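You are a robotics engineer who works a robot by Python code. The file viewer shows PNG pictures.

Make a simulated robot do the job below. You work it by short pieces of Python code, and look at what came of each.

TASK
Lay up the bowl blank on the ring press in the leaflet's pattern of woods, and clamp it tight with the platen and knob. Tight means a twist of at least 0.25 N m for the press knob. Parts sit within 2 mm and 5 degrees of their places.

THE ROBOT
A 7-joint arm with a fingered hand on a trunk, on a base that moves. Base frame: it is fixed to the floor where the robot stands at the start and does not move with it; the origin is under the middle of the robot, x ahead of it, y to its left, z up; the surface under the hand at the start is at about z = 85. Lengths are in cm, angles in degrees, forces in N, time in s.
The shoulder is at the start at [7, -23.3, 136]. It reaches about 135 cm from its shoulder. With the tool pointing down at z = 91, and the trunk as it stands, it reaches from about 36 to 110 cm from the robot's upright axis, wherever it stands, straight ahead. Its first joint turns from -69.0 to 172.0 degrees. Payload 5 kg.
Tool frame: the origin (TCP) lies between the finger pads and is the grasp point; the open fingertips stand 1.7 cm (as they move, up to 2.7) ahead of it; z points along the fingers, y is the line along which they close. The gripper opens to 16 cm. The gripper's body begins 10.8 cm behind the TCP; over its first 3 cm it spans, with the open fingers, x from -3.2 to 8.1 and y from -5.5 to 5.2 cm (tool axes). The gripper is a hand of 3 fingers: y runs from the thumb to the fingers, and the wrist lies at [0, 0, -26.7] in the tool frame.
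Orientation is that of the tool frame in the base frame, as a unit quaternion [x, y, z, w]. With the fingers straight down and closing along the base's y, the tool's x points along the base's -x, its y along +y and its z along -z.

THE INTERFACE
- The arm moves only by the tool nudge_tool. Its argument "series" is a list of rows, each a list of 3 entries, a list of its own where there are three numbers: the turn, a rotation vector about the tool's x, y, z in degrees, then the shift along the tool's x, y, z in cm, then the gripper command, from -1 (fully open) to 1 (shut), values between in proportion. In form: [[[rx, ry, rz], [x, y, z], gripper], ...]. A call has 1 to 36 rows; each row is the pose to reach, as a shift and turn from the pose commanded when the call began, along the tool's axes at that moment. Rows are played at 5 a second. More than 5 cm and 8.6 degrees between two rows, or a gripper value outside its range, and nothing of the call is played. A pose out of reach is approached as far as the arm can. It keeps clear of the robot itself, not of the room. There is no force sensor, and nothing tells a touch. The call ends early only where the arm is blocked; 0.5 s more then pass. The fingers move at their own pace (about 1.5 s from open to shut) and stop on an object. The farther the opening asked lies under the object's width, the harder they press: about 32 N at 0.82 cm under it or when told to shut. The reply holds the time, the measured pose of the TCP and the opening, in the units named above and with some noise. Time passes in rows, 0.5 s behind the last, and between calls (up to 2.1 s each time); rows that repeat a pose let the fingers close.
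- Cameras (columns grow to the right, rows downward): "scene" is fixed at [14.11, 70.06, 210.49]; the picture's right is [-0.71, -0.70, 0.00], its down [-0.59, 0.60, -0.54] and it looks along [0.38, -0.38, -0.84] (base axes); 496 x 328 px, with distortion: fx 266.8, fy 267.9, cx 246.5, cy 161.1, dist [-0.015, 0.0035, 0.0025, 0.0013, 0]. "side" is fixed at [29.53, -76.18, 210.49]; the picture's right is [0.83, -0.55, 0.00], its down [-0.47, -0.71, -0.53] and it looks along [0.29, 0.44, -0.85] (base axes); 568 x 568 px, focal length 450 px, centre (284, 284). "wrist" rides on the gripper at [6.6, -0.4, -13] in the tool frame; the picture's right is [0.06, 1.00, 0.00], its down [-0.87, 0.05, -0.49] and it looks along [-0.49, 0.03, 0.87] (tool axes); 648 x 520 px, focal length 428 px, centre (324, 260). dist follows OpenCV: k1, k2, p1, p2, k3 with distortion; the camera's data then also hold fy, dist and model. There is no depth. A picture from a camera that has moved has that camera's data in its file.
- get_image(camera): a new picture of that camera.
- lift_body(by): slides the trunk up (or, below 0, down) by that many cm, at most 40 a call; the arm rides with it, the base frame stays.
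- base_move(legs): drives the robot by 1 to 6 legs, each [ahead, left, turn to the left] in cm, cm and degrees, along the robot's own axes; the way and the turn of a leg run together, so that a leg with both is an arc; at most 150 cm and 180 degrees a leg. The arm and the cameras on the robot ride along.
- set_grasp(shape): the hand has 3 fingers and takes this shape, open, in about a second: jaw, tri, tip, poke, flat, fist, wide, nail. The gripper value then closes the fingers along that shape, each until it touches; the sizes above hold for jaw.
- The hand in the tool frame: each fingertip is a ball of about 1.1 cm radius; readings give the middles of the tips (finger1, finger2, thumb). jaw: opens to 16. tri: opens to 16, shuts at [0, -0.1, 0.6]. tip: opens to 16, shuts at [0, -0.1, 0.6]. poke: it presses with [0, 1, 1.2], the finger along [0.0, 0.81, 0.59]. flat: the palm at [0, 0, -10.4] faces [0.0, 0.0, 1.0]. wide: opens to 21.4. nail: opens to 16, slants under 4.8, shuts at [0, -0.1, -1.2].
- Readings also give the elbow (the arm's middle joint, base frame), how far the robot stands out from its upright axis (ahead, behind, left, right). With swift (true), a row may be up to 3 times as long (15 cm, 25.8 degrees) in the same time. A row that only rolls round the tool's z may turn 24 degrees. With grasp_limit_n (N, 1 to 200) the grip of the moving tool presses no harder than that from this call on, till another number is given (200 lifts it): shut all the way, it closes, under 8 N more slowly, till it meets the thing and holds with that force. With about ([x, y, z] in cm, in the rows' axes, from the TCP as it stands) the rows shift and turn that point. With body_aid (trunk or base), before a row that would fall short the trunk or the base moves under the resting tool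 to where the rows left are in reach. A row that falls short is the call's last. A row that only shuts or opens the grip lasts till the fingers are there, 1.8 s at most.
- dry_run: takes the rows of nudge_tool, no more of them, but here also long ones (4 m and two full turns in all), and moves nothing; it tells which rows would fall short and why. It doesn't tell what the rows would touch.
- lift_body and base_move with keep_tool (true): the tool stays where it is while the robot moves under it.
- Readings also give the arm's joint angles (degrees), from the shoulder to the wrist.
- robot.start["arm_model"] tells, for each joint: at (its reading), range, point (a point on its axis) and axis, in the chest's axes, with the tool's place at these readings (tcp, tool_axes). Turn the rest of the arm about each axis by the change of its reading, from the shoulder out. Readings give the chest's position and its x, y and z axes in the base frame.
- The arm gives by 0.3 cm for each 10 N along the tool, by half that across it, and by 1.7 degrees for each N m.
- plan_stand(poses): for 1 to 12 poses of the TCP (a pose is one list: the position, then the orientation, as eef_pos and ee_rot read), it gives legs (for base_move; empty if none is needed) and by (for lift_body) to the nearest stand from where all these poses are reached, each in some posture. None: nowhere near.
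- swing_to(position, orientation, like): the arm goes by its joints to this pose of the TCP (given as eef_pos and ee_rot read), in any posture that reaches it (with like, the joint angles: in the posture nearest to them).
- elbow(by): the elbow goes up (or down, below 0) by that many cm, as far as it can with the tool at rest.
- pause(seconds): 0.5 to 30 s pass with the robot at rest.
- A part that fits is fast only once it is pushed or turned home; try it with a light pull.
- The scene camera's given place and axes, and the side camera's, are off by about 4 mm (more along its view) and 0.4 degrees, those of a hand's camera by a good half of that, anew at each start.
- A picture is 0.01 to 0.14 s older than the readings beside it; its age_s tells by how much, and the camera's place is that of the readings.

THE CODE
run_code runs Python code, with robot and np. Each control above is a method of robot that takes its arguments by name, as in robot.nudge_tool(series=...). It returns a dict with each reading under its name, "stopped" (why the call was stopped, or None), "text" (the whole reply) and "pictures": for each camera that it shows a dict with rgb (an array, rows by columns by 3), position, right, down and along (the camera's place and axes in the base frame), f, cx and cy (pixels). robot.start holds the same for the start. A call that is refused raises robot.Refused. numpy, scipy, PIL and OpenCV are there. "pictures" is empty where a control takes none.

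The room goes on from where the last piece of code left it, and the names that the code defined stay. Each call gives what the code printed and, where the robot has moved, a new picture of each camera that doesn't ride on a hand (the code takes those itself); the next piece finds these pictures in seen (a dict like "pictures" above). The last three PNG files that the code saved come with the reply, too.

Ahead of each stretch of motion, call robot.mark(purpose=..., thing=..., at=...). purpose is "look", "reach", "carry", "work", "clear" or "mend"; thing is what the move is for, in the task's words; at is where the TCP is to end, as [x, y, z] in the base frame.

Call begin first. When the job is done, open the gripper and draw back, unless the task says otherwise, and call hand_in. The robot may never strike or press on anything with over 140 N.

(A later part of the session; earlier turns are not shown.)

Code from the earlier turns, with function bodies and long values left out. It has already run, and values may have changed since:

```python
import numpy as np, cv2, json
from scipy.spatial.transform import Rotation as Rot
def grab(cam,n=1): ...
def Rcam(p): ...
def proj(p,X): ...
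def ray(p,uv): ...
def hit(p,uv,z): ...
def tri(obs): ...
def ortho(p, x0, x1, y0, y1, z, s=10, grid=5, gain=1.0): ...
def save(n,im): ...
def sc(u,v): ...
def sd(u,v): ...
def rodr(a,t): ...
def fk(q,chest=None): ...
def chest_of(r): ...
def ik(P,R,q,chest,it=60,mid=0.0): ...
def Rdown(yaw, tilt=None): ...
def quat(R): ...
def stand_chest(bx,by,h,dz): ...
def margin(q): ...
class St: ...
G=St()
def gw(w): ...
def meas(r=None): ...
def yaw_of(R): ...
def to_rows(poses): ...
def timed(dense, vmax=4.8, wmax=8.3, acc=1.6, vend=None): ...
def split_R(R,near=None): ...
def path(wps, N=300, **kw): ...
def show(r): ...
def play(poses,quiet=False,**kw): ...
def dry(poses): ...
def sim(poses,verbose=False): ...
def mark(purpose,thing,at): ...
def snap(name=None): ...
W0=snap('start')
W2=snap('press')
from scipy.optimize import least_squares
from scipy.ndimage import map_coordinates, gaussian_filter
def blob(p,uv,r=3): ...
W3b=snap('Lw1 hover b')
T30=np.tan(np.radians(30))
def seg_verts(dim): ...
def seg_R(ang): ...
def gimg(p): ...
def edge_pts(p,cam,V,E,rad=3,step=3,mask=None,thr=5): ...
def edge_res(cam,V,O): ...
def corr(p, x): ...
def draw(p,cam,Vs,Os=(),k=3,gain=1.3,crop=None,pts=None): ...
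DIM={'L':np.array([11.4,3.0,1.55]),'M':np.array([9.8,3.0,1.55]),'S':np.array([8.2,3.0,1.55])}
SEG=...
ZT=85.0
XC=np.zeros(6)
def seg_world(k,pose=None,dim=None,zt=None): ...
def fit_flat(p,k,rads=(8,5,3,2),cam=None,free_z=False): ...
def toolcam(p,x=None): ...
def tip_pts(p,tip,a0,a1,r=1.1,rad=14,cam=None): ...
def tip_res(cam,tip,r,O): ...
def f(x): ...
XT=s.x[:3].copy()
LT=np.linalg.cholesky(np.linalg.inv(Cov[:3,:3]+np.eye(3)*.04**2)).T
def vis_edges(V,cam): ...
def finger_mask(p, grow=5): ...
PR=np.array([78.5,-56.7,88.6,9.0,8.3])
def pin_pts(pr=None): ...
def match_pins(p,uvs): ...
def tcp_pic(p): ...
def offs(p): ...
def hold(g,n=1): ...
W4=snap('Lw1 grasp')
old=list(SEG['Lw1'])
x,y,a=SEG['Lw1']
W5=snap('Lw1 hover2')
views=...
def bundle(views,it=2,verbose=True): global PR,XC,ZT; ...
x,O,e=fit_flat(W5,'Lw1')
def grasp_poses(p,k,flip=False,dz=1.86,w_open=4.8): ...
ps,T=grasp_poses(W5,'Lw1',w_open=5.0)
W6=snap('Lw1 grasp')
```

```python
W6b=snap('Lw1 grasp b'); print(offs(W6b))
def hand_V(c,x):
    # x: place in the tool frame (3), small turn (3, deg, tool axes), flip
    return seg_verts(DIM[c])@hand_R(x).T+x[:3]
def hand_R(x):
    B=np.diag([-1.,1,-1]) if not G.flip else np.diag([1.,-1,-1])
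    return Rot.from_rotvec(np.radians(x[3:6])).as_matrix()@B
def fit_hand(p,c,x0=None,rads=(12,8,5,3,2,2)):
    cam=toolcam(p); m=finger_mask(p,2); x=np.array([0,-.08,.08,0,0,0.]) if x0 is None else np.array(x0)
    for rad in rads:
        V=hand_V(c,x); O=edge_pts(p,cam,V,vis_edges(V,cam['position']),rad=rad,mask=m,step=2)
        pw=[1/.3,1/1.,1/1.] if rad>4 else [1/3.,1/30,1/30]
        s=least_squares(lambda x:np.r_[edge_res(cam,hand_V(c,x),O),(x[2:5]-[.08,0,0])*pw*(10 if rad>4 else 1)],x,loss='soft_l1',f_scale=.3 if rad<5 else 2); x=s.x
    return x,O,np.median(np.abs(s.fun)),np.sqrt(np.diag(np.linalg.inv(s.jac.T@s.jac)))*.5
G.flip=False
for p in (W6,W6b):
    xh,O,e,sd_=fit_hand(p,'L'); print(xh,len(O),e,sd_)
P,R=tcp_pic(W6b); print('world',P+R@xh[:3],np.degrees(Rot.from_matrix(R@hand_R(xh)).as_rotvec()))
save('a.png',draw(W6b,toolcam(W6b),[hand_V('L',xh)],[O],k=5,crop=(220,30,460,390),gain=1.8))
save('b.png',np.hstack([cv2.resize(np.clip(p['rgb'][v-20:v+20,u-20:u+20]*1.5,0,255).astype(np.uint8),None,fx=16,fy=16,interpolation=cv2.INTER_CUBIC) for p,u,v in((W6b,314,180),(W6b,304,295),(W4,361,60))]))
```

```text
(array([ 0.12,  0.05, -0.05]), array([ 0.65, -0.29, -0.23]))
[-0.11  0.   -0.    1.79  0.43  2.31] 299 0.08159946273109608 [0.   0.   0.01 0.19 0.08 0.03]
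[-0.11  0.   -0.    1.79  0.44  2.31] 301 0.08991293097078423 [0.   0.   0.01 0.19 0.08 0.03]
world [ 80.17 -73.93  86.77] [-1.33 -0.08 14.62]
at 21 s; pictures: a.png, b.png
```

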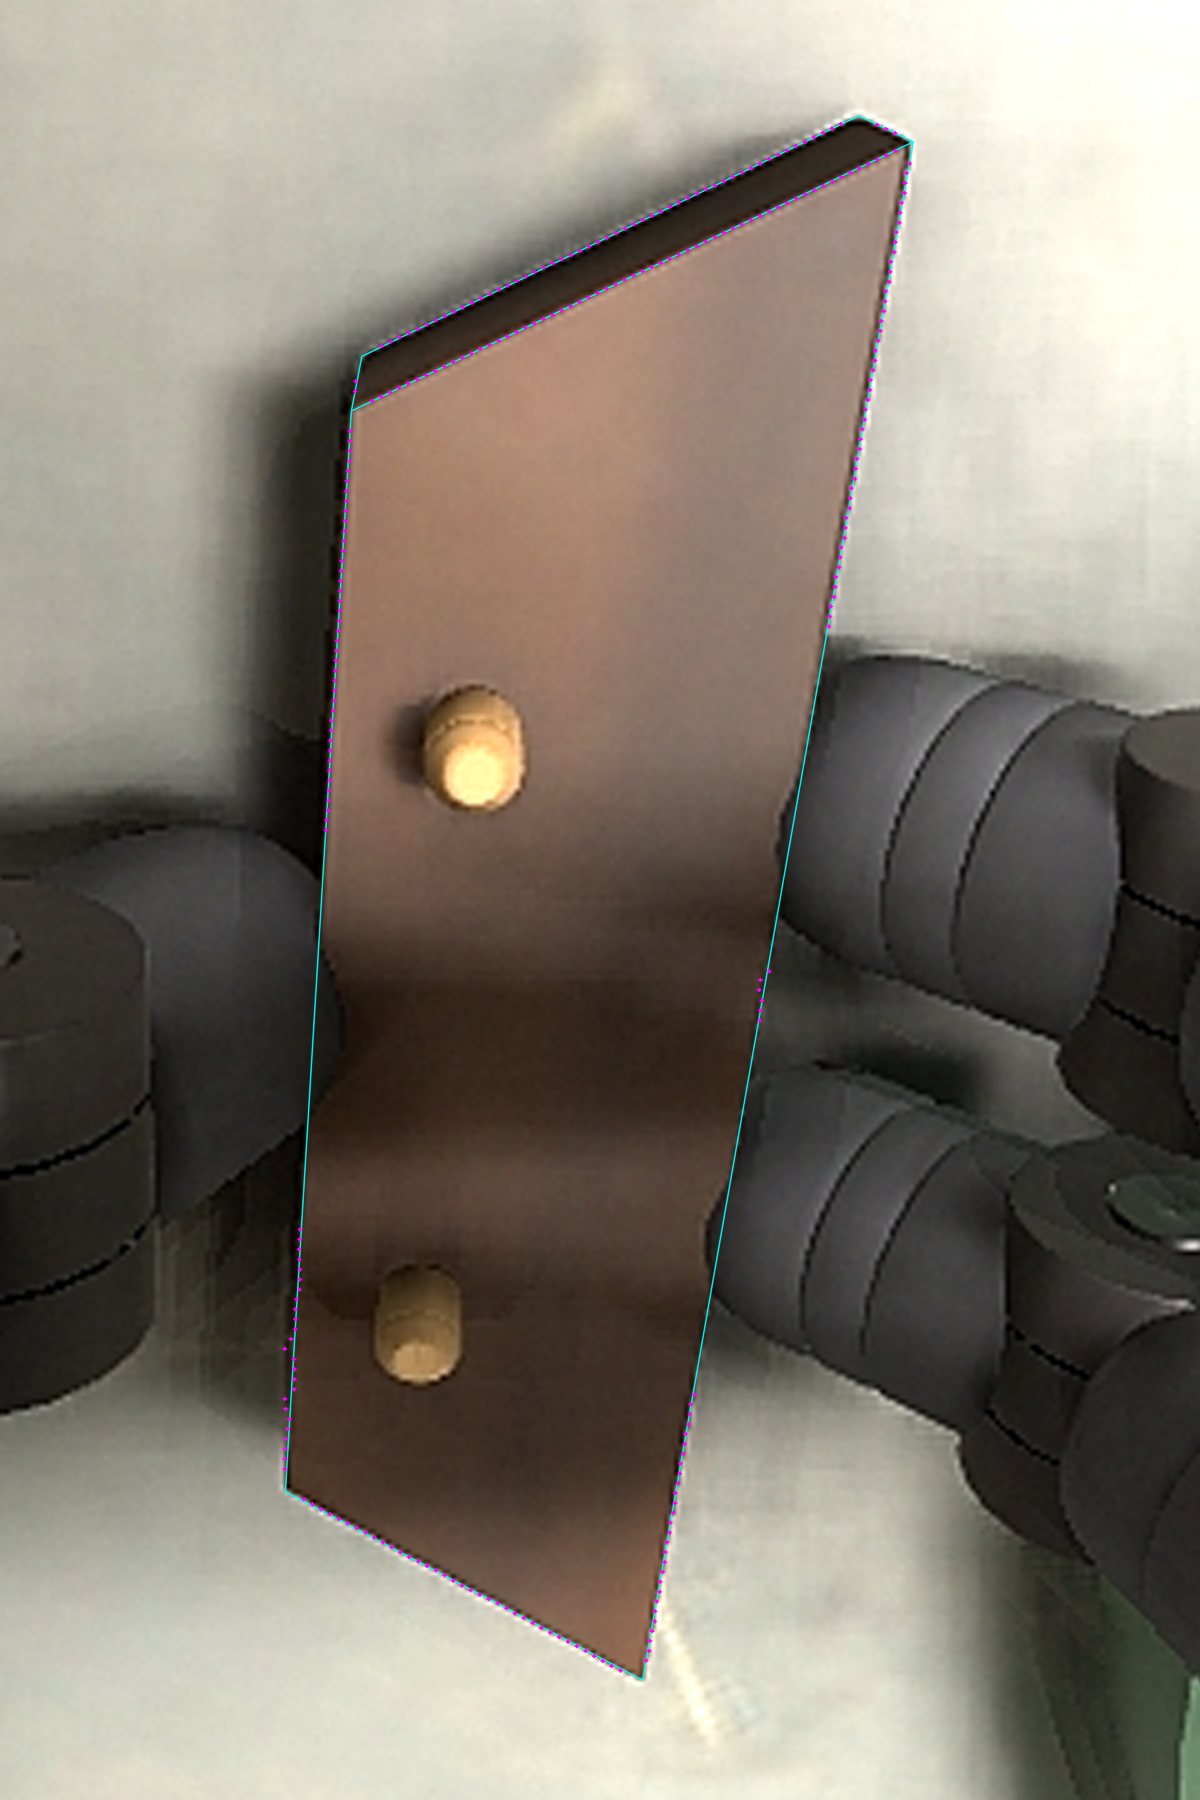

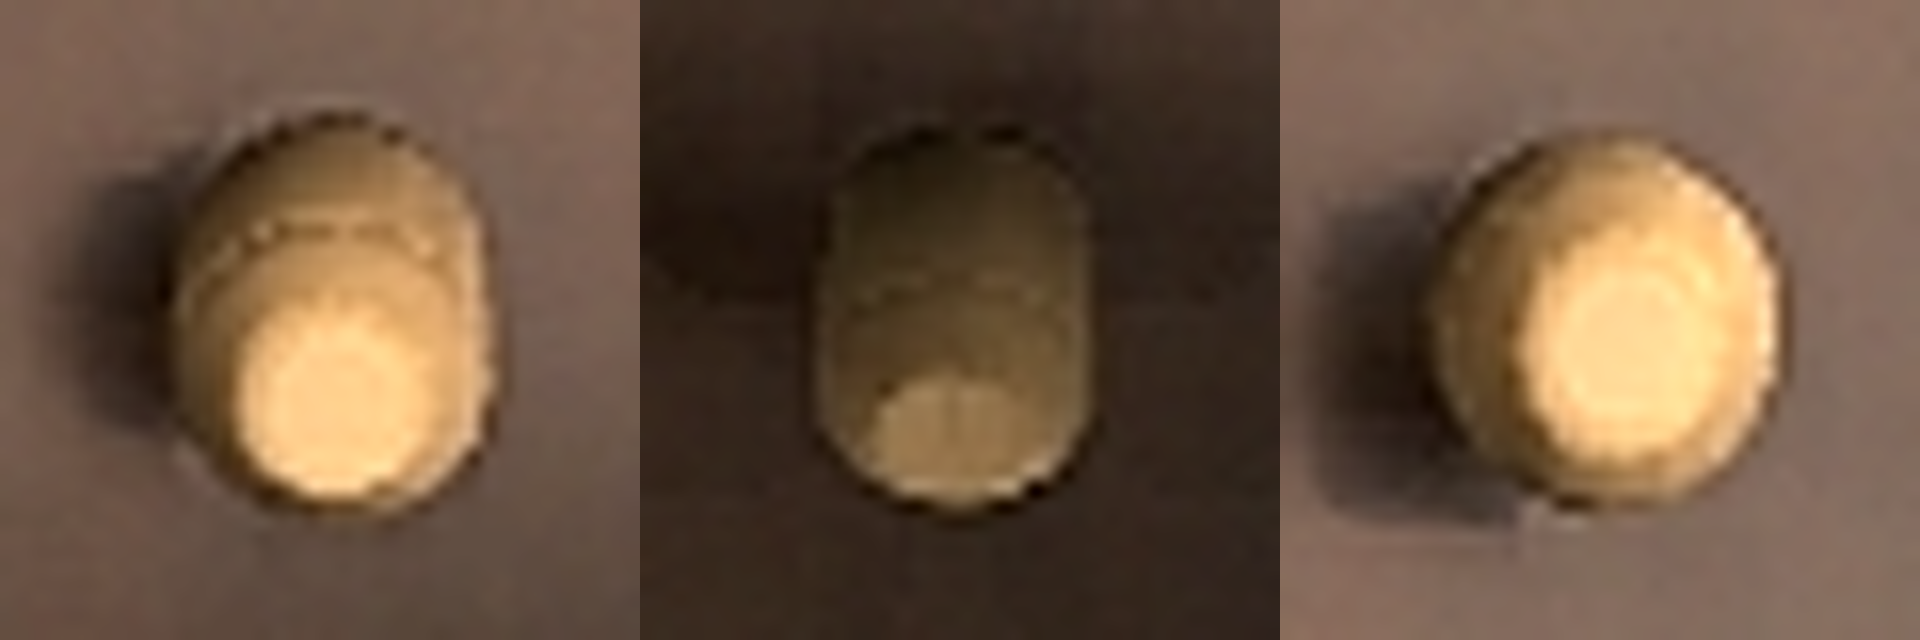

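```python
cam=toolcam(W6b); Rh=hand_R(xh)
obs=np.array([[314.8,185.25],[303.25,302.56]])
def dow(x): return np.array([[-x[0],x[1],x[2]],[x[0],x[1],x[2]]])
s=least_squares(lambda x:(proj(cam,dow(x)@Rh.T+xh[:3])-obs).ravel(),[2.1,-.5,.8]); print(s.x.round(3).tolist(),s.fun); DL=s.x
print('centre apothem from dowels',s.x[0]/np.tan(np.radians(15))-s.x[1],'tight',DIM['L'][0]/2/T30-DIM['L'][1]/2)
for c in 'LMS': print(c,'outer',DIM[c][0]/2/T30,'inner',DIM[c][0]/2/T30-DIM[c][1],'mid',DIM[c][0]/2/T30-DIM[c][1]/2)
print('pin apothem',PR[3]*np.cos(np.radians(15)))
# medium dowels from W5 / W3b
for p,o in ((W3b,np.array([[940,1191],[1034,1276]])/3),):
    cam=corr(p,XC); x_,O,e=fit_flat(p,'Mm1')
    s=least_squares(lambda x:(proj(cam,dow(np.r_[x,DL[2]])@seg_R(x_[2]).T+[x_[0],x_[1],ZT+1.776])-o[::-1]).ravel(),[1.8,-.5]); print(s.x,s.fun)
    s=least_squares(lambda x:(proj(cam,dow(np.r_[x,DL[2]])@seg_R(x_[2]).T+[x_[0],x_[1],ZT+1.776])-o).ravel(),[1.8,-.5]); print(s.x,s.fun)
# plate top: fit the rim circle
def circ_pts(p,cam,c,r,rad=3,n=180,mask=None,a0=0,a1=360):
    a=np.radians(np.linspace(a0,a1,n,endpoint=False)); V=np.c_[c[0]+r*np.cos(a),c[1]+r*np.sin(a),np.full(n,c[2])]; uv=proj(cam,V); tg=proj(cam,V+np.c_[-np.sin(a),np.cos(a),0*a]*.01)-uv
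    g=gimg(p); out=[]; ts=np.arange(-rad-1,rad+1.01,.25); H,Wd=g.shape[:2]
    for u,d in zip(uv,tg):
        if not(rad+3<u[0]<Wd-rad-3 and rad+3<u[1]<H-rad-3) or (mask is not None and mask[int(u[1]),int(u[0])]): continue
        d=d/np.linalg.norm(d); nn=np.array([-d[1],d[0]]); pts=u+ts[:,None]*nn
        pr=np.stack([map_coordinates(g[...,k],[pts[:,1]-.5,pts[:,0]-.5],order=1) for k in range(3)],1); gr=np.linalg.norm(pr[4:]-pr[:-4],axis=1); tt=ts[2:-2]
        k=(gr*np.exp(-.5*(tt/(rad*.8))**2)).argmax()
        while 0<k<len(gr)-1 and max(gr[k-1],gr[k+1])>gr[k]: k+=1 if gr[k+1]>gr[k-1] else -1
        if gr[k]<5 or k in(0,len(gr)-1): continue
        lo,hi=max(k-3,0),min(k+4,len(gr)); w=np.clip(gr[lo:hi]-.7*gr[k],0,None); out.append(u+nn*(w*tt[lo:hi]).sum()/w.sum())
    return np.array(out).reshape(-1,2)
cam=corr(W2,XC); x=np.array([87.9,11.4])
for rad in (4,2,1.5):
    O=circ_pts(W2,cam,[PR[0],PR[1],x[0]],x[1],rad=rad)
    s=least_squares(lambda x:(np.linalg.norm(hit(cam,O,x[0])[:,:2]-PR[:2],axis=1)-x[1])*12,x,loss='soft_l1',f_scale=.2); x=s.x; print(x,len(O),np.median(np.abs(s.fun)))
ZP=x[0]; RP=x[1]
print('rod top',tri([(cam,(1002/3,803/3)),({'position':np.r_[PR[:2],0],'right':[1,0,0],'down':[0,1,0],'along':[0,0,1],'f':1,'cx':0,'cy':0},(0,0))]))
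```

```text
[2.128, -0.618, 0.8] [-0.12 -0.01  0.14  0.01]
centre apothem from dowels 8.558938541945192 tight 8.37134588034391
L outer 9.85751873448386 inner 6.885173026203959 mid 8.37134588034391
M outer 8.695088349333545 inner 5.499876981482204 mid 7.097482665407875
S outer 7.251683596880661 inner 4.071183354846633 mid 5.661433475863648
pin apothem 8.648013149047209
[ 1.72 -0.72] [0.65 0.66 0.26 0.98]
[-1.72 -0.72] [0.26 0.98 0.65 0.66]
[88.   11.38] 180 0.4066330311669688
[88.   11.39] 174 0.29650054592423913
[87.99 11.39] 164 0.25811832294646564
rod top (array([ 78.6 , -56.9 ,  98.32]), [array([ 0.21, -0.01]), array([ 0., -0.])])
at 21 s; pictures: none, as the robot has not moved
```

```python
H=1.78
AP={'L':8.54,'M':7.22,'S':5.78}; LV={'L':0,'M':1,'S':2}
def slot_pose(c,ang):
    a=PR[4]+180+ang; r=np.radians(a)
    return np.array([PR[0]+AP[c]*np.cos(r),PR[1]+AP[c]*np.sin(r),ZP+H*(LV[c]+1)]),a
def tool_for(Ps,Rs,xh):
    R=Rs@hand_R(xh).T; return Ps-R@xh[:3],R
ZP=87.98
Ps,a=slot_pose('L',0); T,R=tool_for(Ps+[0,0,1.6],seg_R(a),xh); yw,tl=split_R(R,188); print(Ps,T,yw,tl)
T=T-[0,.2,0]
ps=path([(G.P+[0,0,3.5],G.yaw,None,G.g,2.5),((76.5,-69.5,93.5),128,None,G.g),((71.2,-61.5,93.6),172,tl,G.g),(T,yw,tl,G.g,2.5)])
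sim(ps)
mark('carry','walnut segment of ring 1',T)
play(ps)
W7=snap('Lw1 over slot'); print(offs(W7))
xh,O,e,sd_=fit_hand(W7,'L',xh,rads=(6,3,2)); print(xh,len(O),e)
save('a.png',draw(W7,corr(W7,XC),[seg_verts(DIM['L'])@seg_R(a).T+Ps],pts=pin_pts()))
```

```text
[ 70.14 -58.12  89.76] [ 70.16 -58.23  91.35] 190.5873862083704 [0.14 1.84 0.  ]
sim rows 16 min [  93.   58. -122.   64.  -81.    1.  -73.] max [ 100.   67. -105.   94.  -69.   14.   -9.] end [  93.   67. -105.   94.  -80.    1.  -73.] err 0.0
t 24.6 pos [70.06, -58.25, 91.31] yaw/tilt [190.71   0.23   1.89   0.  ] w 2.79 q [109.2, 64.0, -127.9, 96.6, -70.1, 6.7, -69.9] stopped None
  err [-0.1   0.18 -0.04] tips [[1.51, 2.31, 0.54], [-1.51, 2.19, 0.43], [0.08, -2.35, 0.37]]
(array([0.03, 0.25, 0.16]), array([0.15, 0.08, 0.06]))
[-0.12  0.04  0.03  2.65 -0.33  1.86] 288 0.207501381938902
at 25 s; pictures: scene, side, a.png
```

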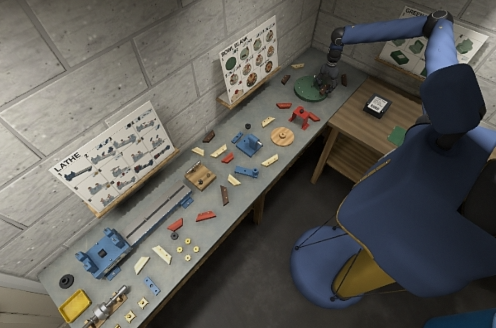

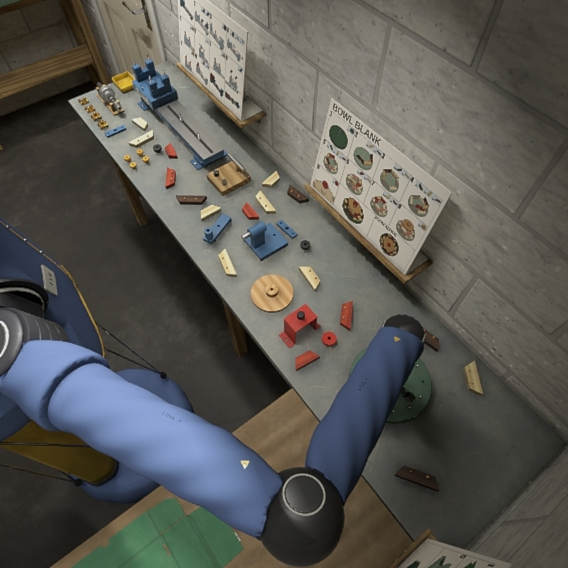

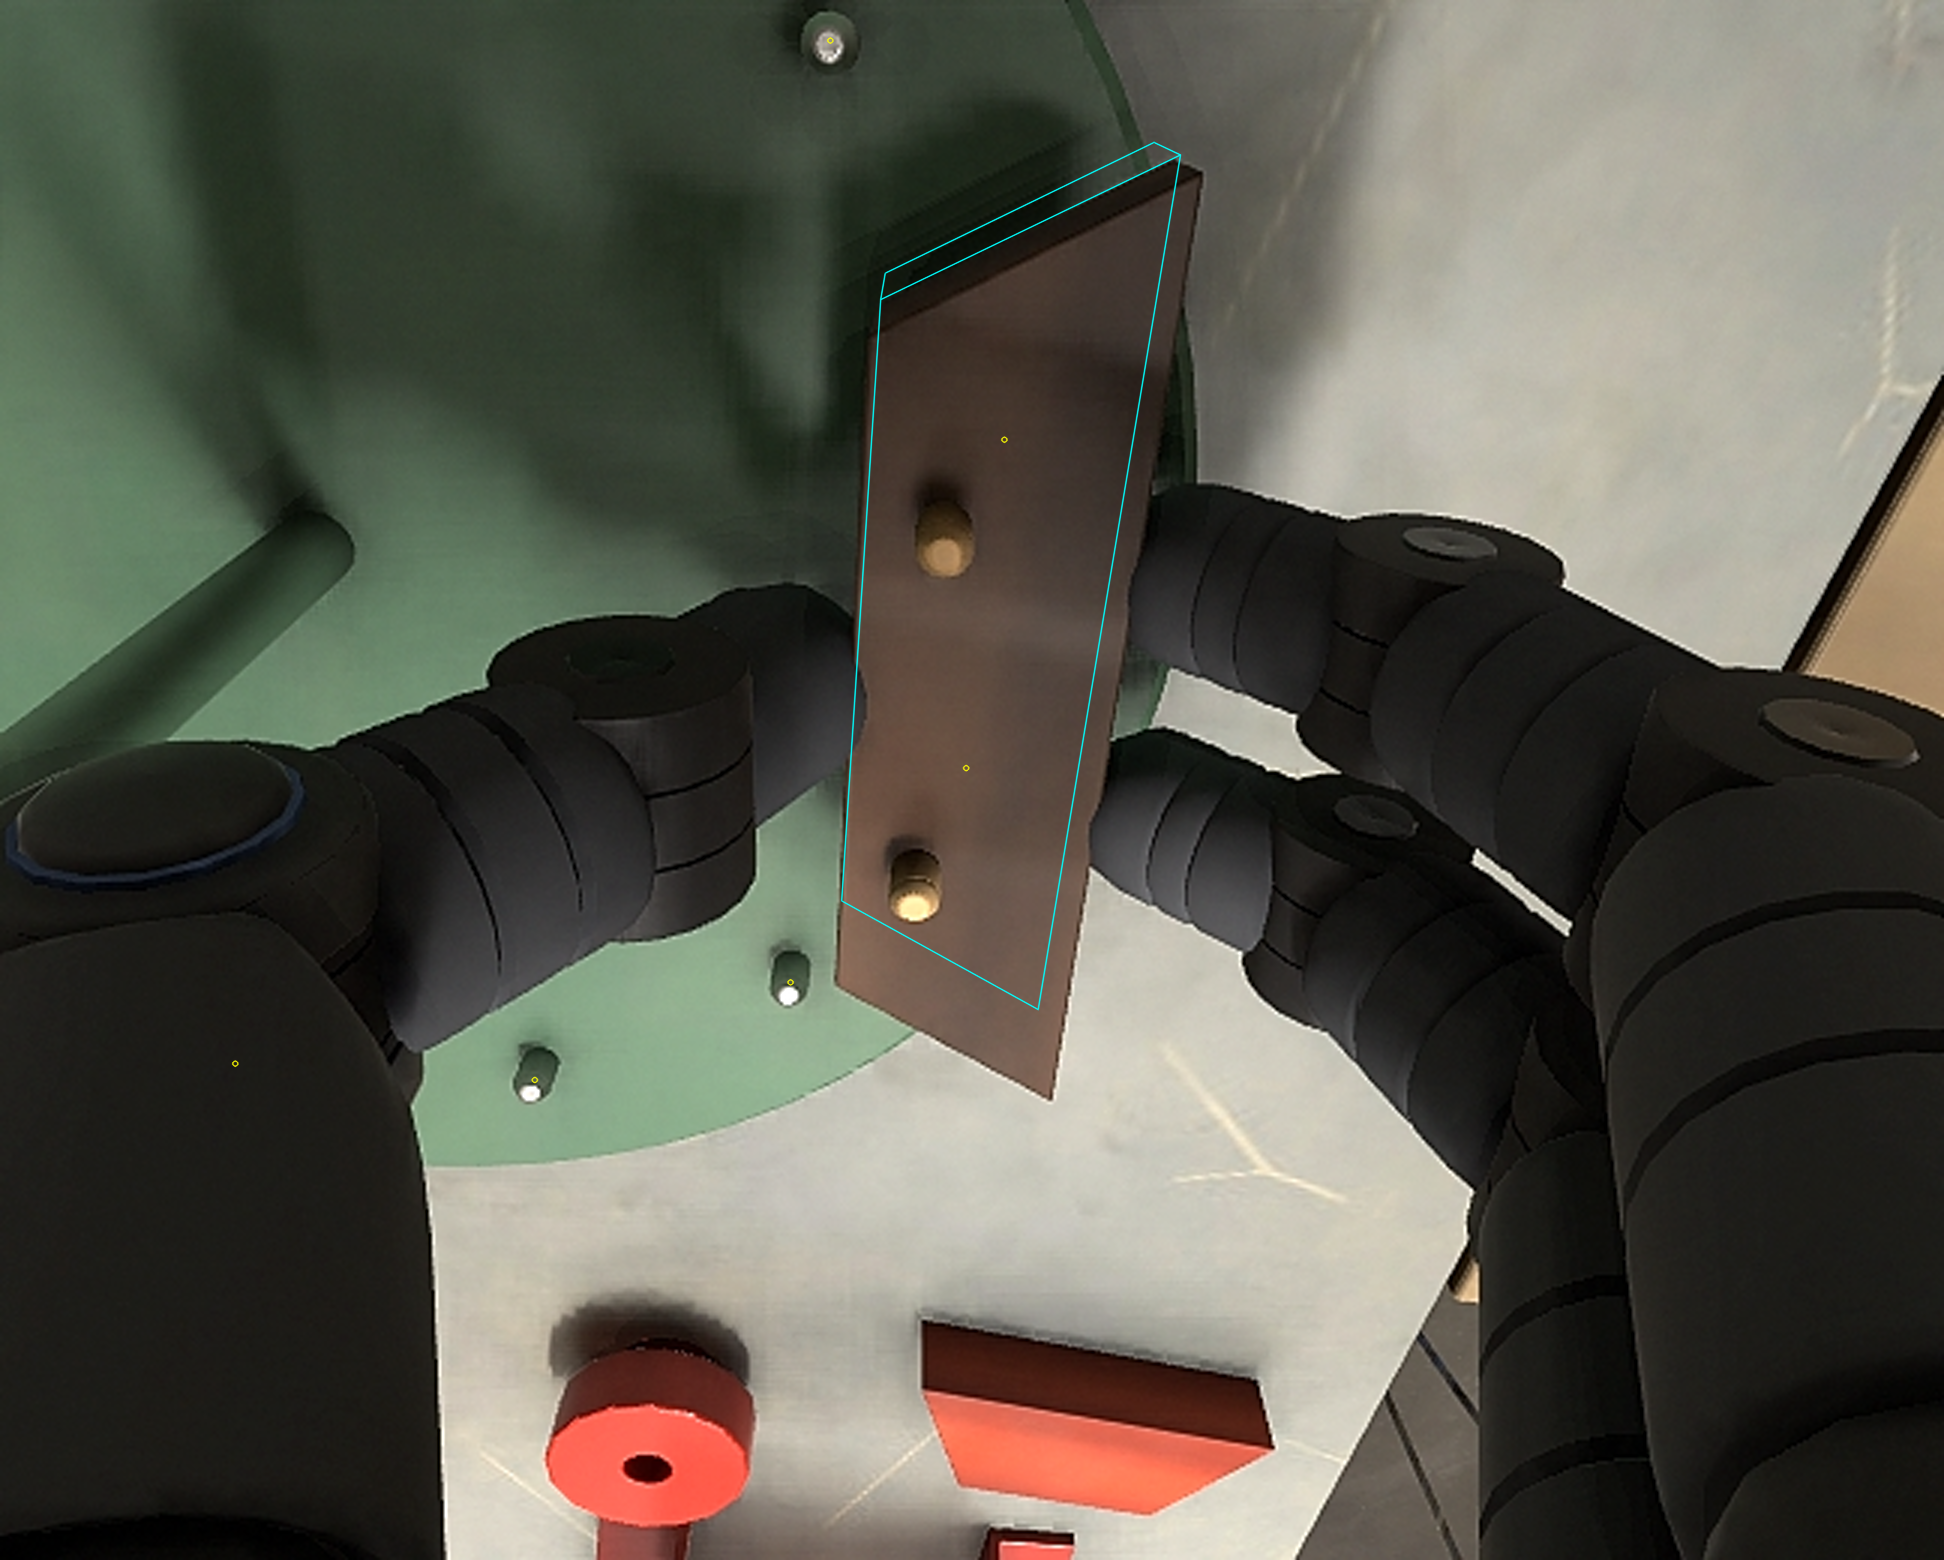

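```python
from scipy.spatial import ConvexHull
def peg_curves(cam,top,up,rt=.165,rb=.305,hs=.25,hb=.8):
    up=np.array(up,float); e1=np.cross(up,[.3,.9,.1]); e1/=np.linalg.norm(e1); e2=np.cross(up,e1); a=np.linspace(0,2*np.pi,40,endpoint=False)[:,None]; C=e1*np.cos(a)+e2*np.sin(a)
    t=proj(cam,top+rt*C); allp=np.vstack([t,proj(cam,top-hs*up+rb*C),proj(cam,top-hb*up+rb*C)]); hull=allp[ConvexHull(allp).vertices]
    def resample(c,n):
        c=np.vstack([c,c[:1]]); s=np.r_[0,np.cumsum(np.linalg.norm(np.diff(c,axis=0),axis=1))]; u=np.linspace(0,s[-1],n,endpoint=False)
        q=np.c_[np.interp(u,s,c[:,0]),np.interp(u,s,c[:,1])]; d=np.roll(q,-1,0)-np.roll(q,1,0); d/=np.linalg.norm(d,axis=1)[:,None]; return q,np.c_[d[:,1],-d[:,0]]
    a,b=resample(t,30),resample(hull,40); return np.vstack([a[0],b[0]]),np.vstack([a[1],b[1]])
def grads(p):
    if 'gx' not in p:
        g=np.sqrt(gimg(p)+8)*20; p['gx']=np.gradient(g,axis=1); p['gy']=np.gradient(g,axis=0)
    return p['gx'],p['gy']
def find_peg(p,cam,top,up=(0,0,1),rad=7,mask=None):
    c=proj(cam,top); H_,W_=p['rgb'].shape[:2]
    if not(8<c[0]<W_-8 and 8<c[1]<H_-8): return None
    q,n=peg_curves(cam,top,up)
    if mask is not None and mask[np.clip(q[:,1].astype(int),0,H_-1),np.clip(q[:,0].astype(int),0,W_-1)].mean()>.15: return None
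    gx,gy=grads(p)
    def score(D):
        P=q[None]+D[:,None]; co=[P[...,1]-.5,P[...,0]-.5]
        v=np.stack([map_coordinates(gx[...,k],co,order=1)*n[:,0]+map_coordinates(gy[...,k],co,order=1)*n[:,1] for k in range(3)],-1)
        return np.sqrt(np.linalg.norm(v,axis=-1)+1).mean(1)
    g=np.arange(-rad,rad+.01,.5); D=np.stack(np.meshgrid(g,g),-1).reshape(-1,2); s=score(D); d=D[s.argmax()]; qual=s.max()/np.median(s)
    g=np.arange(-.6,.61,.1); D=d+np.stack(np.meshgrid(g,g),-1).reshape(-1,2); d=D[score(D).argmax()]
    return c+d,qual
DOW={'L':np.array([2.128,-.618,.8]),'M':np.array([1.72,-.72,.8])}
def fit_hand(p,c,x0=None,rads=(12,8,5,3,2,2)):
    cam=toolcam(p); m=finger_mask(p,2); x=np.array([0,-.05,.03,0,0,0.]) if x0 is None else np.array(x0); dw=[]
    for rad in rads:
        V=hand_V(c,x); O=edge_pts(p,cam,V,vis_edges(V,cam['position']),rad=rad,mask=m,step=2,thr=4)
        if c in DOW and rad<=3:
            dw=[(d,find_peg(p,cam,hand_R(x)@d+x[:3],hand_R(x)[:,2],rad=4)) for d in dow(DOW[c])]; dw=[(d,f[0]) for d,f in dw if f is not None and f[1]>1.15]
        pw=np.array([1/.3,1/1.,1/1.])*10 if rad>4 else np.array([1/3.,1/30,1/30])
        def f(x): return np.concatenate([edge_res(cam,hand_V(c,x),O),(x[2:5]-[.03,0,0])*pw]+[np.tile(proj(cam,hand_R(x)@d+x[:3])-u,12) for d,u in dw])
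        s=least_squares(f,x,loss='soft_l1',f_scale=.3 if rad<5 else 2); x=s.x
    return x,O,np.median(np.abs(s.fun)),[(proj(cam,hand_R(x)@d+x[:3])-u).round(1).tolist() for d,u in dw]
PLACED={}   # name -> (x,y,angle)
def placed_V(k,pose=None):
    x,y,a=PLACED[k] if pose is None else pose; return seg_verts(DIM[k[0]])@seg_R(a).T+[x,y,ZP+H*(LV[k[0]]+1)]
def poly_mask(cam,V,shape,grow=0):
    m=np.zeros(shape,np.uint8); uv=proj(cam,V); cv2.fillConvexPoly(m,cv2.convexHull(np.clip(uv-.5,-3000,3000).round().astype(np.int32)),1)
    if grow>0: m=cv2.dilate(m,np.ones((2*grow+1,2*grow+1),np.uint8))
    if grow<0: m=cv2.erode(m,np.ones((-2*grow+1,-2*grow+1),np.uint8))
    return m>0
def rod_V():
    a=np.linspace(0,6.283,12); return np.vstack([np.c_[PR[0]+.45*np.cos(a),PR[1]+.45*np.sin(a),np.full(12,z)] for z in(ZP,98.3)])
def occl(p,cam,held=None):
    sh=p['rgb'].shape[:2]; m=finger_mask(p,3)
    if held is not None: m=m|poly_mask(toolcam(p),held,sh,5)
    V=rod_V(); dep=(V-cam['position'])@cam['along']
    if dep.min()<1.5:
        V[12:,2]=ZP+(98.3-ZP)*max((dep[:12].min()-1.5)/(dep[:12].min()-dep[12:].min()),.01)
    return m|poly_mask(cam,V,sh,4)
def press_obs(p,cam,held=None,rad=7,skip=()):
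    m=occl(p,cam,held); sh=m.shape; PM={k:poly_mask(cam,placed_V(k),sh,3) for k in PLACED}
    def above(l):
        mm=m.copy()
        for k in PLACED:
            if LV[k[0]]>l: mm|=PM[k]
        return mm
    pegs=[]; edges=[]; mb=above(-1)
    for X in pin_pts():
        f=find_peg(p,cam,X,rad=rad,mask=mb)
        if f is not None and f[1]>1.2: pegs.append((X,f[0]))
    rim=circ_pts(p,cam,[PR[0],PR[1],ZP],RP,rad=rad,n=240,mask=mb)
    rim=np.array([u for u in rim if (lambda X:(X[:2]-PR[:2])@(cam['position'][:2]-X[:2])/RP<-.3)(hit(cam,u,ZP))]).reshape(-1,2)
    for k,(x,y,a) in PLACED.items():
        if k in skip: continue
        mm=above(LV[k[0]]); V=placed_V(k)
        nb=[np.round(((b[2]-a+180)%360-180)/60) for j,b in PLACED.items() if j[0]==k[0] and j!=k]
        E=[e for e in vis_edges(V,cam['position']) if e[0]<4 and e[1]<4 and not((e==(1,2) and 1 in nb) or (e==(3,0) and -1 in nb))]
        O=edge_pts(p,cam,V,E,rad=rad,mask=mm,step=4)
        if len(O): edges.append((k,O))
        if k[0] in DOW:
            for d in dow(DOW[k[0]]):
                X=seg_R(a)@d+[x,y,V[0,2]]; f=find_peg(p,cam,X,rad=rad,mask=mm)
                if f is not None and f[1]>1.2: pegs.append((X,f[0]))
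    return pegs,rim,edges
def locate(p,held=None,rads=(8,4,2),skip=()):
    base=corr(p,XC); dv=np.zeros(6)
    for rad in rads:
        cam=corr(base,dv); pegs,rim,edges=press_obs(p,cam,held,rad,skip)
        def f(dv):
            cam=corr(base,dv); r=[np.tile(proj(cam,X)-u,2)/.4 for X,u in pegs]+[edge_res(cam,placed_V(k),O)/1.5 for k,O in edges]
            if len(rim):
                X=hit(cam,rim,ZP); X[:,:2]=PR[:2]+(X[:,:2]-PR[:2])*RP/np.linalg.norm(X[:,:2]-PR[:2],axis=1)[:,None]; tg=proj(cam,X+np.c_[-(X[:,1]-PR[1]),X[:,0]-PR[0],0*X[:,0]]*.001)-proj(cam,X); tg/=np.linalg.norm(tg,axis=1)[:,None]; d=rim-proj(cam,X)
                r.append((d[:,0]*tg[:,1]-d[:,1]*tg[:,0])/2.)
            r=np.concatenate(r); sc_=2. if rad>4 else .7; r=np.sign(r)*np.sqrt(2*(np.sqrt(1+(r/sc_)**2)-1))*sc_
            return np.r_[r,dv/[.12,.12,.12,.15,.15,.15]]
        s=least_squares(f,dv); dv=s.x
    cam=corr(base,dv)
    print(' locate: shift',cam['position']-base['position'],'turn',Rcam(base).T@dv[3:],'pegs',[(proj(cam,X)-u).round(1).tolist() for X,u in pegs],'rim',len(rim),'edges',{k:(len(O),round(float(np.median(np.abs(edge_res(cam,placed_V(k),O)))),2)) for k,O in edges})
    return cam,(pegs,rim,edges)
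def tcp_cam(p,cam):
    tc=toolcam(p); R=Rcam(cam).T@Rcam(tc); return cam['position']-R@tc['position'],R
for p in (W6b,W7):
    xh,O,e,dw=fit_hand(p,'L'); print(xh,len(O),e,dw)
# same detector on the earlier press pictures
for p in (W2,W3b,W5):
    cam=corr(p,XC); m=finger_mask(p); new=[]
    for i,X in enumerate(pin_pts()):
        f=find_peg(p,cam,X,rad=4,mask=m|poly_mask(cam,rod_V(),m.shape,2) if p is W2 else m)
        if f is not None: new.append((i,f[0])); print(p['name'],i,(f[0]-proj(cam,X)).round(2),round(f[1],2))
cam7,(pegs,rim,edges)=locate(W7,hand_V('L',xh))
im=draw(W7,toolcam(W7),[hand_V('L',xh)],[O,np.c_[rim,rim],np.array([np.r_[u,u] for X,u in pegs])],k=4,crop=(120,0,520,400),gain=1.8); save('a.png',im)
P,R=tcp_cam(W7,cam7); print(P,P+R@xh[:3]-Ps,np.degrees(Rot.from_matrix(R@hand_R(xh)@seg_R(a).T).as_rotvec()))
```

```text
[-0.11  0.   -0.01  1.93  0.48  2.28] 302 0.10727595050246919 [[0.0, -0.1], [-0.2, -0.2]]
[-0.12  0.03  0.01  2.32 -0.1   1.82] 301 0.19056448647568092 [[0.2, -0.2], [-0.0, 0.1]]
press 0 [-0.1  0.2] 1.93
press 1 [-0.1  0.4] 1.89
press 2 [0.  0.7] 2.0
press 3 [0.  0.5] 1.92
press 4 [0.  0.6] 1.93
press 5 [0.1 0.7] 1.87
press 6 [-0.2  0.6] 1.78
press 7 [0.  0.2] 1.72
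press 8 [-0.4  0.5] 1.86
press 9 [-0.4  0.8] 1.87
press 10 [-0.1  0.2] 1.9
press 11 [-0.1  0.4] 2.01
Lw1 hover b 8 [-1.  2.] 2.21
 locate: shift [-0.01 -0.05 -0.16] turn [ 0.03 -0.01  0.05] pegs [[-0.0, -1.7], [0.1, -0.0]] rim 30 edges {}
[ 70.18 -58.22  91.35] [-0.01  0.01  1.59] [ 0.81 -0.37  0.59]
at 25 s; pictures: a.png
```

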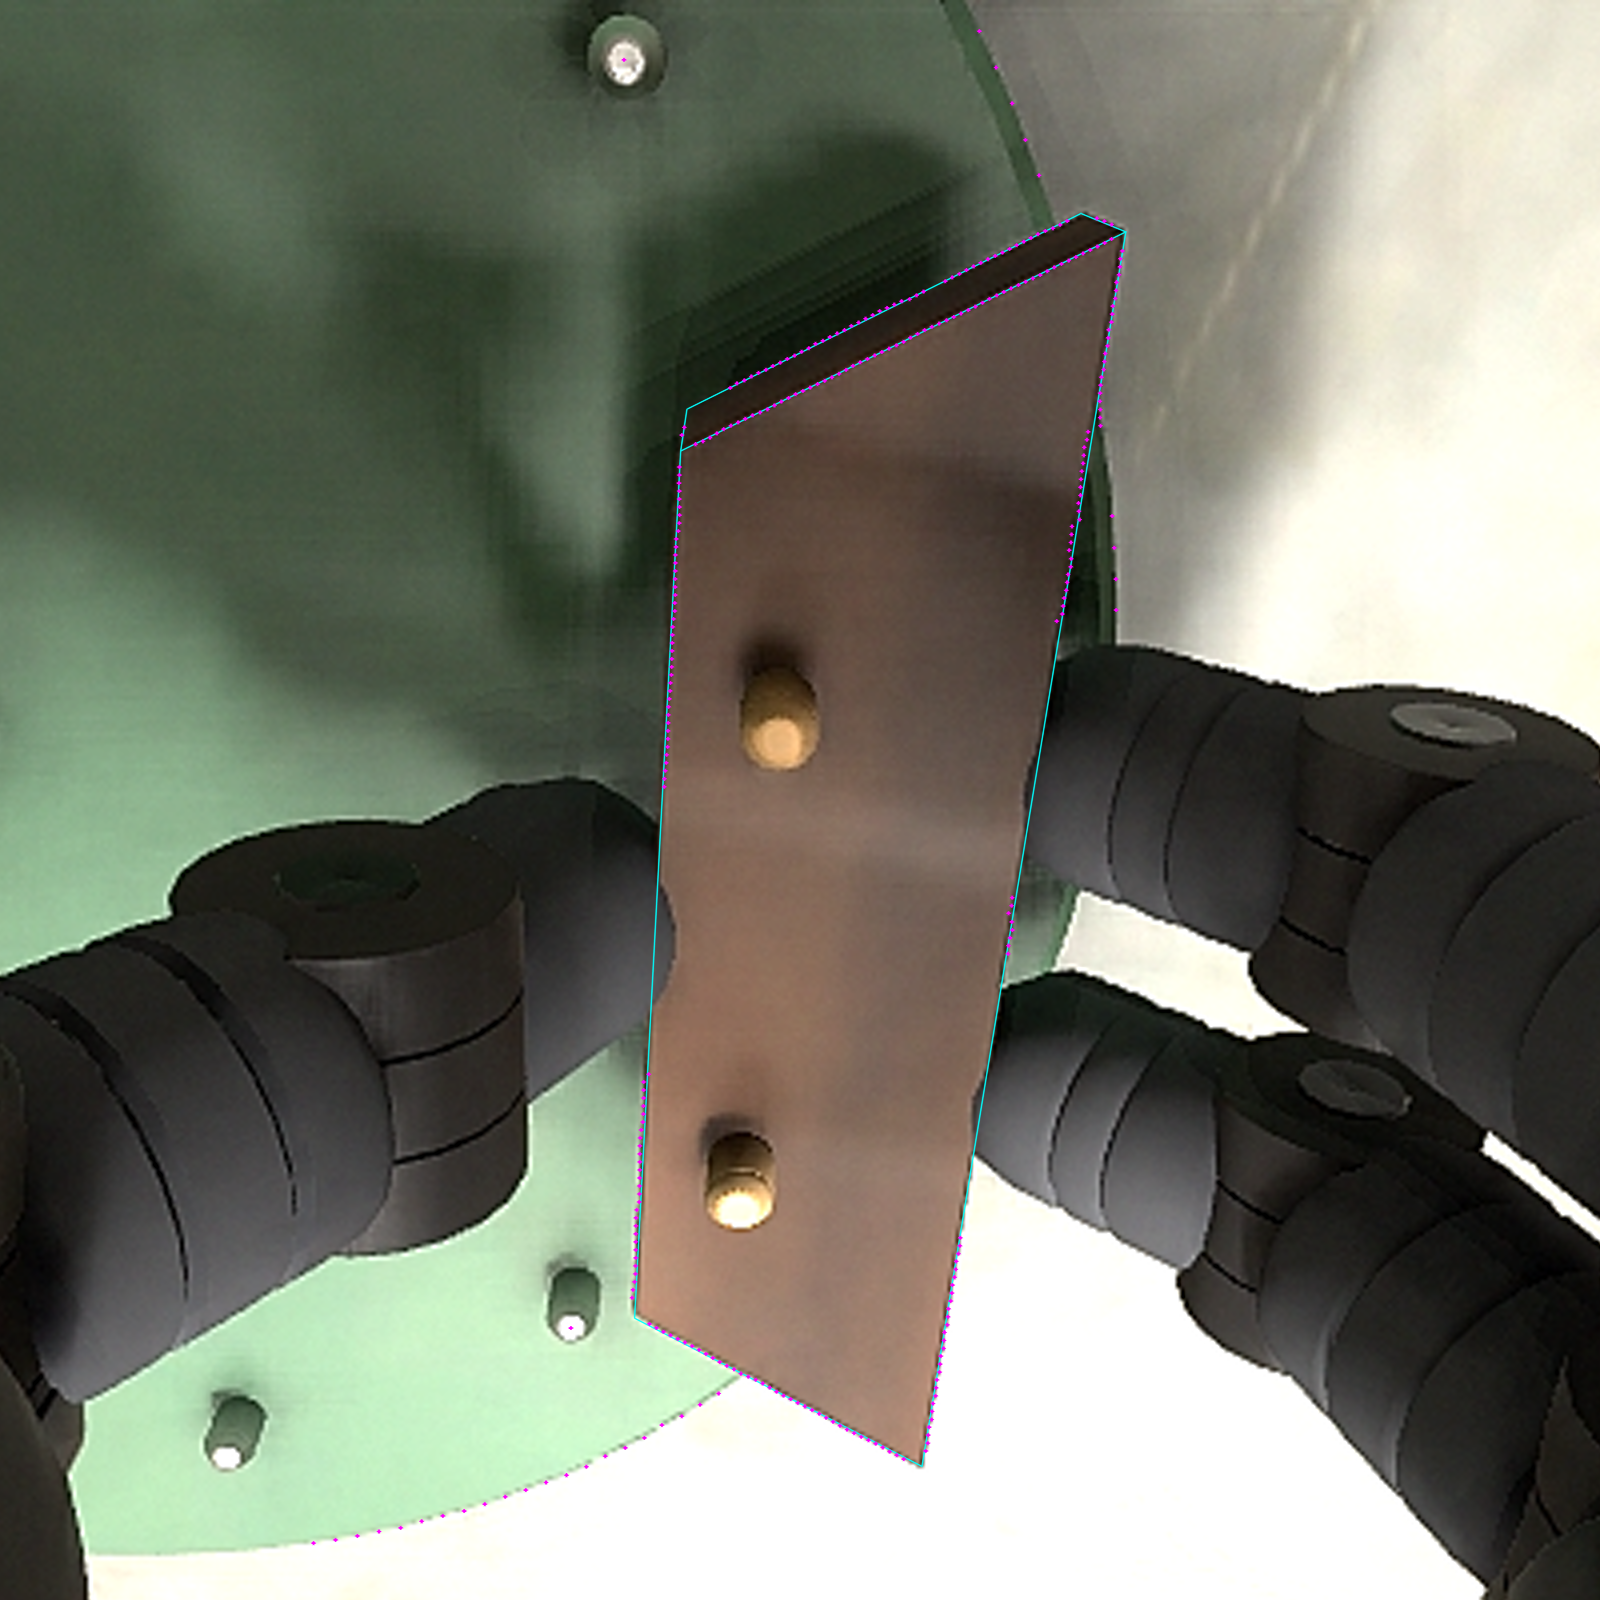

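```python
def finger_mask(p,grow=5):
    m=np.zeros(p['rgb'].shape[:2],np.uint8); cam=toolcam(p)
    for t in p['read']['fingertips']:
        t=np.array(t); sg=np.sign(t[1]); k=np.clip((9.2-abs(t[1]))/6.8,0,1)
        for dz,dy,r in [(0,0,1.1 if sg>0 else 1.2),(.8,.3,1.15),(1.6,.6,1.2),(2.6,1.0,1.5),(3.5,1.4,1.35),(4.5,1.9,1.35),(5.5,2.4,1.5),(6.5,2.8,1.7),(7.5,2.7,1.6),(8.5,2.3,1.6),(9.5,1.9,1.6),(10.3,1.6,1.6)]:
            c=t+[0,sg*(dy*k-(1-k)*dz*.45),-dz]; d=c-cam['position']; D=np.linalg.norm(d); d/=D; al=np.arcsin(r/D)
            e1=cam['right']-d*(d@cam['right']); e1/=np.linalg.norm(e1); e2=np.cross(d,e1); a=np.linspace(0,6.283,24)[:,None]
            cv2.fillConvexPoly(m,np.clip(proj(cam,cam['position']+d*np.cos(al)+np.sin(al)*(e1*np.cos(a)+e2*np.sin(a))),-3000,3000).astype(np.int32),1)
    return cv2.dilate(m,np.ones((2*grow+1,2*grow+1),np.uint8))>0
ims=[]
for p in (W7,W3b,W2):
    im=p['rgb'].copy(); m=finger_mask(p,2); im[m,2]=np.minimum(im[m,2].astype(int)+70,255); ims.append(im)
save('a.png',np.hstack(ims))
_po=press_obs
def press_obs(p,cam,held=None,rad=7,skip=()):
    a,b,c=_po(p,cam,held,rad,skip); return a,np.zeros((0,2)),c
def auto_pins(p,held=None,rad=6):
    cam=corr(p,XC); m=occl(p,cam,held); p['pins']=[]
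    for k in PLACED: m=m|poly_mask(cam,placed_V(k),m.shape,3)
    for i,X in enumerate(pin_pts()):
        f=find_peg(p,cam,X,rad=rad,mask=m)
        if f is not None and f[1]>1.3: p['pins'].append((i,f[0]))
    print(p['name'],len(p['pins']))
for p in (W2,W3b,W5): auto_pins(p)
auto_pins(W7,hand_V('L',xh))
x,O,e=fit_flat(W7,'Sr1',rads=(25,15,8,4,2)); print(x,e); SEG['Sr1']=list(x[:3])
x,O,e=fit_flat(W2,'Sr1'); print(x,e)
views=[(W0,['Mw2','Lm2','Sr2','Sm1','Sm2','Lw3']),(W2,['Lw1a','Mm1','Mw1','Sr1']),(W3b,['Lw1a','Mm1']),(W4,['Lw1b','Mm1']),(W5,['Lw1','Mm1']),(W7,['Sr1'])]
OB,dv=bundle(views); ZP=PR[2]-.8
xh,O,e,dw=fit_hand(W7,'L'); print(xh,len(O),e,dw)
cam7,(pegs,rim,edges)=locate(W7,hand_V('L',xh)); Ps,a=slot_pose('L',0)
P,R=tcp_cam(W7,cam7); print(P,P+R@xh[:3]-Ps,np.degrees(Rot.from_matrix(R@hand_R(xh)@seg_R(a).T).as_rotvec()))
```

```text
press 12
Lw1 hover b 1
Lw1 hover2 0
Lw1 over slot 2
[ 62.44 -37.65 -93.29   0.  ] 0.1416187622040317
[ 62.55 -37.98 -93.25  -0.  ] 0.10111379971930567
XC [-0.11  0.17  0.15  0.12 -0.    0.14] [0.04 0.05 0.06 0.07 0.09 0.13] ZT 85.043 0.055
{'L': [11.369, 2.966, 1.765], 'M': [10.01, 3.185, 1.765], 'S': [8.348, 3.155, 1.765]} PR [ 78.58 -56.92  88.77   8.95   8.19] [0.05 0.04 0.06 0.02 0.14]
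[[-0.    0.   -0.01 -0.    0.    0.  ]
 [-0.03  0.03 -0.04 -0.01 -0.02  0.  ]
 [ 0.04 -0.06  0.01  0.05  0.03  0.02]
 [ 0.01  0.04 -0.04 -0.06  0.01 -0.03]
 [-0.01  0.04  0.   -0.05 -0.01  0.  ]
 [-0.   -0.05  0.07  0.07 -0.01  0.01]]
[-0.09  0.06  0.04  2.28 -0.01  1.86] 318 0.18944294947489837 [[0.2, -0.3], [-0.0, 0.2]]
 locate: shift [ 0.01 -0.   -0.15] turn [-0.05 -0.01  0.01] pegs [[0.0, -0.1], [-0.0, 0.0]] rim 0 edges {}
[ 70.21 -58.19  91.36] [-0.    0.02  1.56] [ 0.63 -0.34  0.6 ]
at 25 s; pictures: a.png
```

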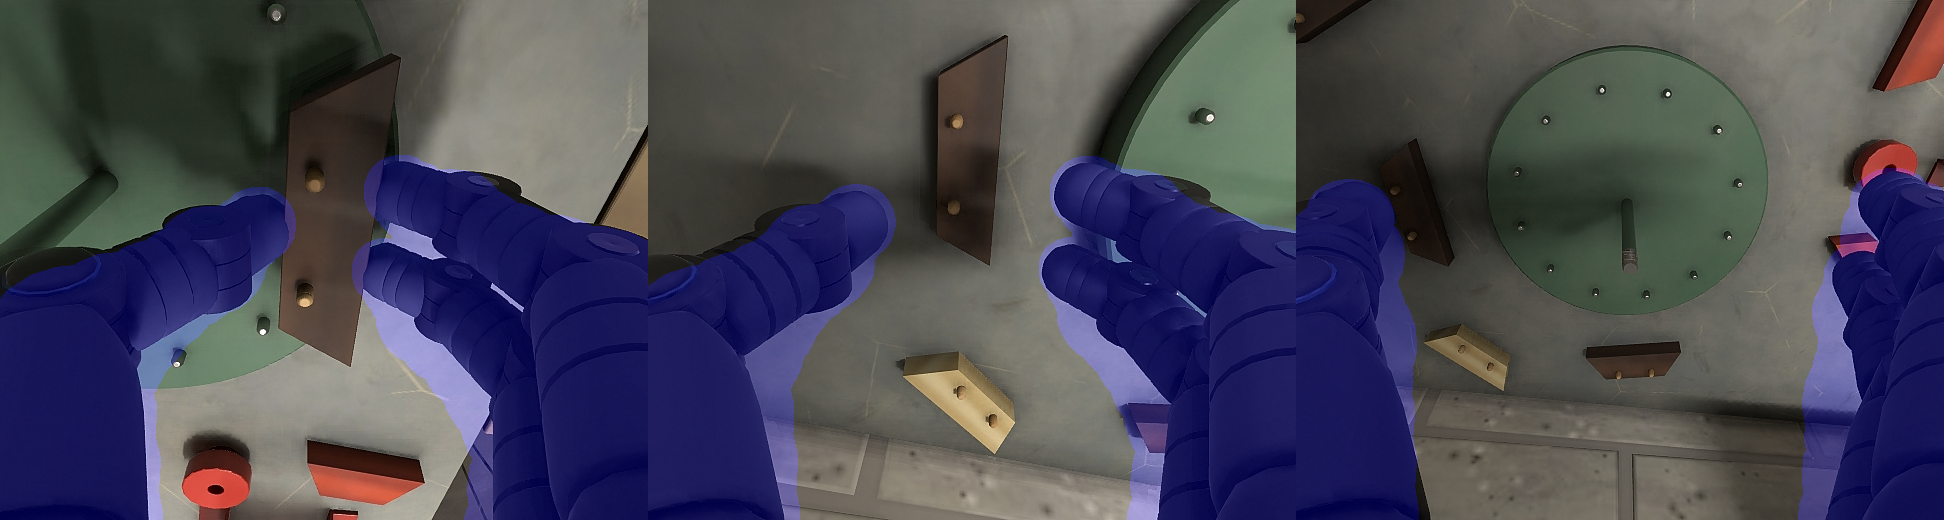

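```python
def finger_mask(p,grow=5):
    m=np.zeros(p['rgb'].shape[:2],np.uint8); cam=toolcam(p)
    for t in p['read']['fingertips']:
        t=np.array(t); sg=np.sign(t[1]); k=np.clip((9.2-abs(t[1]))/6.8,0,1)
        for dz,dy,r in [(0,0,1.08 if sg>0 else 1.2),(.8,.4,1.12),(1.6,.8,1.15),(2.6,1.3 if sg>0 else 1.1,1.5),(3.5,1.8,1.3),(4.5,2.3,1.3),(5.5,2.9,1.5),(6.3,3.2,1.7),(7.5,3.0,1.5),(8.5,2.6,1.5),(9.5,2.2,1.5),(10.3,1.9,1.5)]:
            c=t+[0,sg*(dy*k-(1-k)*dz*.38),-dz]; d=c-cam['position']; D=np.linalg.norm(d); d/=D; al=np.arcsin(r/D)
            e1=cam['right']-d*(d@cam['right']); e1/=np.linalg.norm(e1); e2=np.cross(d,e1); a=np.linspace(0,6.283,24)[:,None]
            cv2.fillConvexPoly(m,np.clip(proj(cam,cam['position']+d*np.cos(al)+np.sin(al)*(e1*np.cos(a)+e2*np.sin(a))),-3000,3000).astype(np.int32),1)
    return cv2.dilate(m,np.ones((2*grow+1,2*grow+1),np.uint8))>0
def assess(p,c,ang,x0=None,pic=None):
    xh,O,e,dw=fit_hand(p,c,x0,rads=(12,8,5,3,2,2) if x0 is None else (9,5,3,2,2)); print(' in hand',xh,len(O),round(e,2),dw)
    cam,(pegs,rim,edges)=locate(p,hand_V(c,xh)); Ps,a=slot_pose(c,ang); P,R=tcp_cam(p,cam)
    err=P+R@xh[:3]-Ps; rot=np.degrees(Rot.from_matrix(seg_R(a).T@R@hand_R(xh)).as_rotvec())
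    print(' piece - seat (along, outward, up)',seg_R(a).T@err,'turn',rot,'tcp-cmd',P-p['cmd'][0])
    if pic:
        Vs=[hand_V(c,xh)@R.T+P]; save(pic,draw(p,cam,Vs,[O]+[o for k,o in edges]+[np.array([np.r_[u,u] for X,u in pegs]).reshape(-1,4)],k=3,gain=1.5,crop=(40,0,600,440)))
    return dict(xh=xh,P=P,R=R,err=seg_R(a).T@err,rot=rot,Ps=Ps,a=a,cam=cam)
def seat_poses(A,push=.35):
    Td,Rd=tool_for(A['Ps'],seg_R(A['a']),A['xh']); T=G.P+(Td-A['P']); R=Rd@A['R'].T@G.R; h=G.P[2]-T[2]
    zs=[z for z in (1.15,.85,.55,.25) if z<h-.1]+[-.05,-push]
    return [(T+[0,0,z],R,G.g) for z in zs],T,R
A=assess(W7,'L',0)
ps,T,R=seat_poses(A)
mark('carry','walnut segment of ring 1',T)
play(ps)
W8=snap('Lw1 seated'); B=assess(W8,'L',0,A['xh'],'a.png')
```

```text
in hand [-0.09  0.06  0.04  2.29 -0.01  1.86] 319 0.2 [[0.2, -0.3], [-0.0, 0.2]]
 locate: shift [ 0.01 -0.01 -0.14] turn [-0.03 -0.03 -0.  ] pegs [[-0.0, 0.1], [-0.0, -0.2], [0.0, 0.0]] rim 0 edges {}
 piece - seat (along, outward, up) [ 0.02 -0.    1.57] turn [-0.46 -0.59  0.59] tcp-cmd [0.04 0.23 0.01]
t 26.3 pos [70.26, -58.16, 89.78] yaw/tilt [190.23  -0.2    1.37   0.  ] w 2.78 q [107.5, 63.6, -127.8, 96.3, -68.7, 5.4, -69.1] stopped None
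  err [0.09 0.29 0.34] tips [[1.51, 2.31, 0.54], [-1.49, 2.15, 0.6], [0.06, -2.25, 0.45]]
 in hand [-0.1   0.1   0.01  2.53  0.2   1.65] 300 0.15 [[-0.2, -0.1], [-0.1, 0.2]]
 locate: shift [ 0.   -0.02  0.08] turn [ 0.05 -0.03  0.01] pegs [[0.0, 0.1], [-0.1, -0.1], [0.0, -0.0]] rim 0 edges {}
 piece - seat (along, outward, up) [ 0.06 -0.08  0.02] turn [-1.06  0.22  0.18] tcp-cmd [0.15 0.31 0.35]
at 26 s; pictures: scene, side, a.png
```

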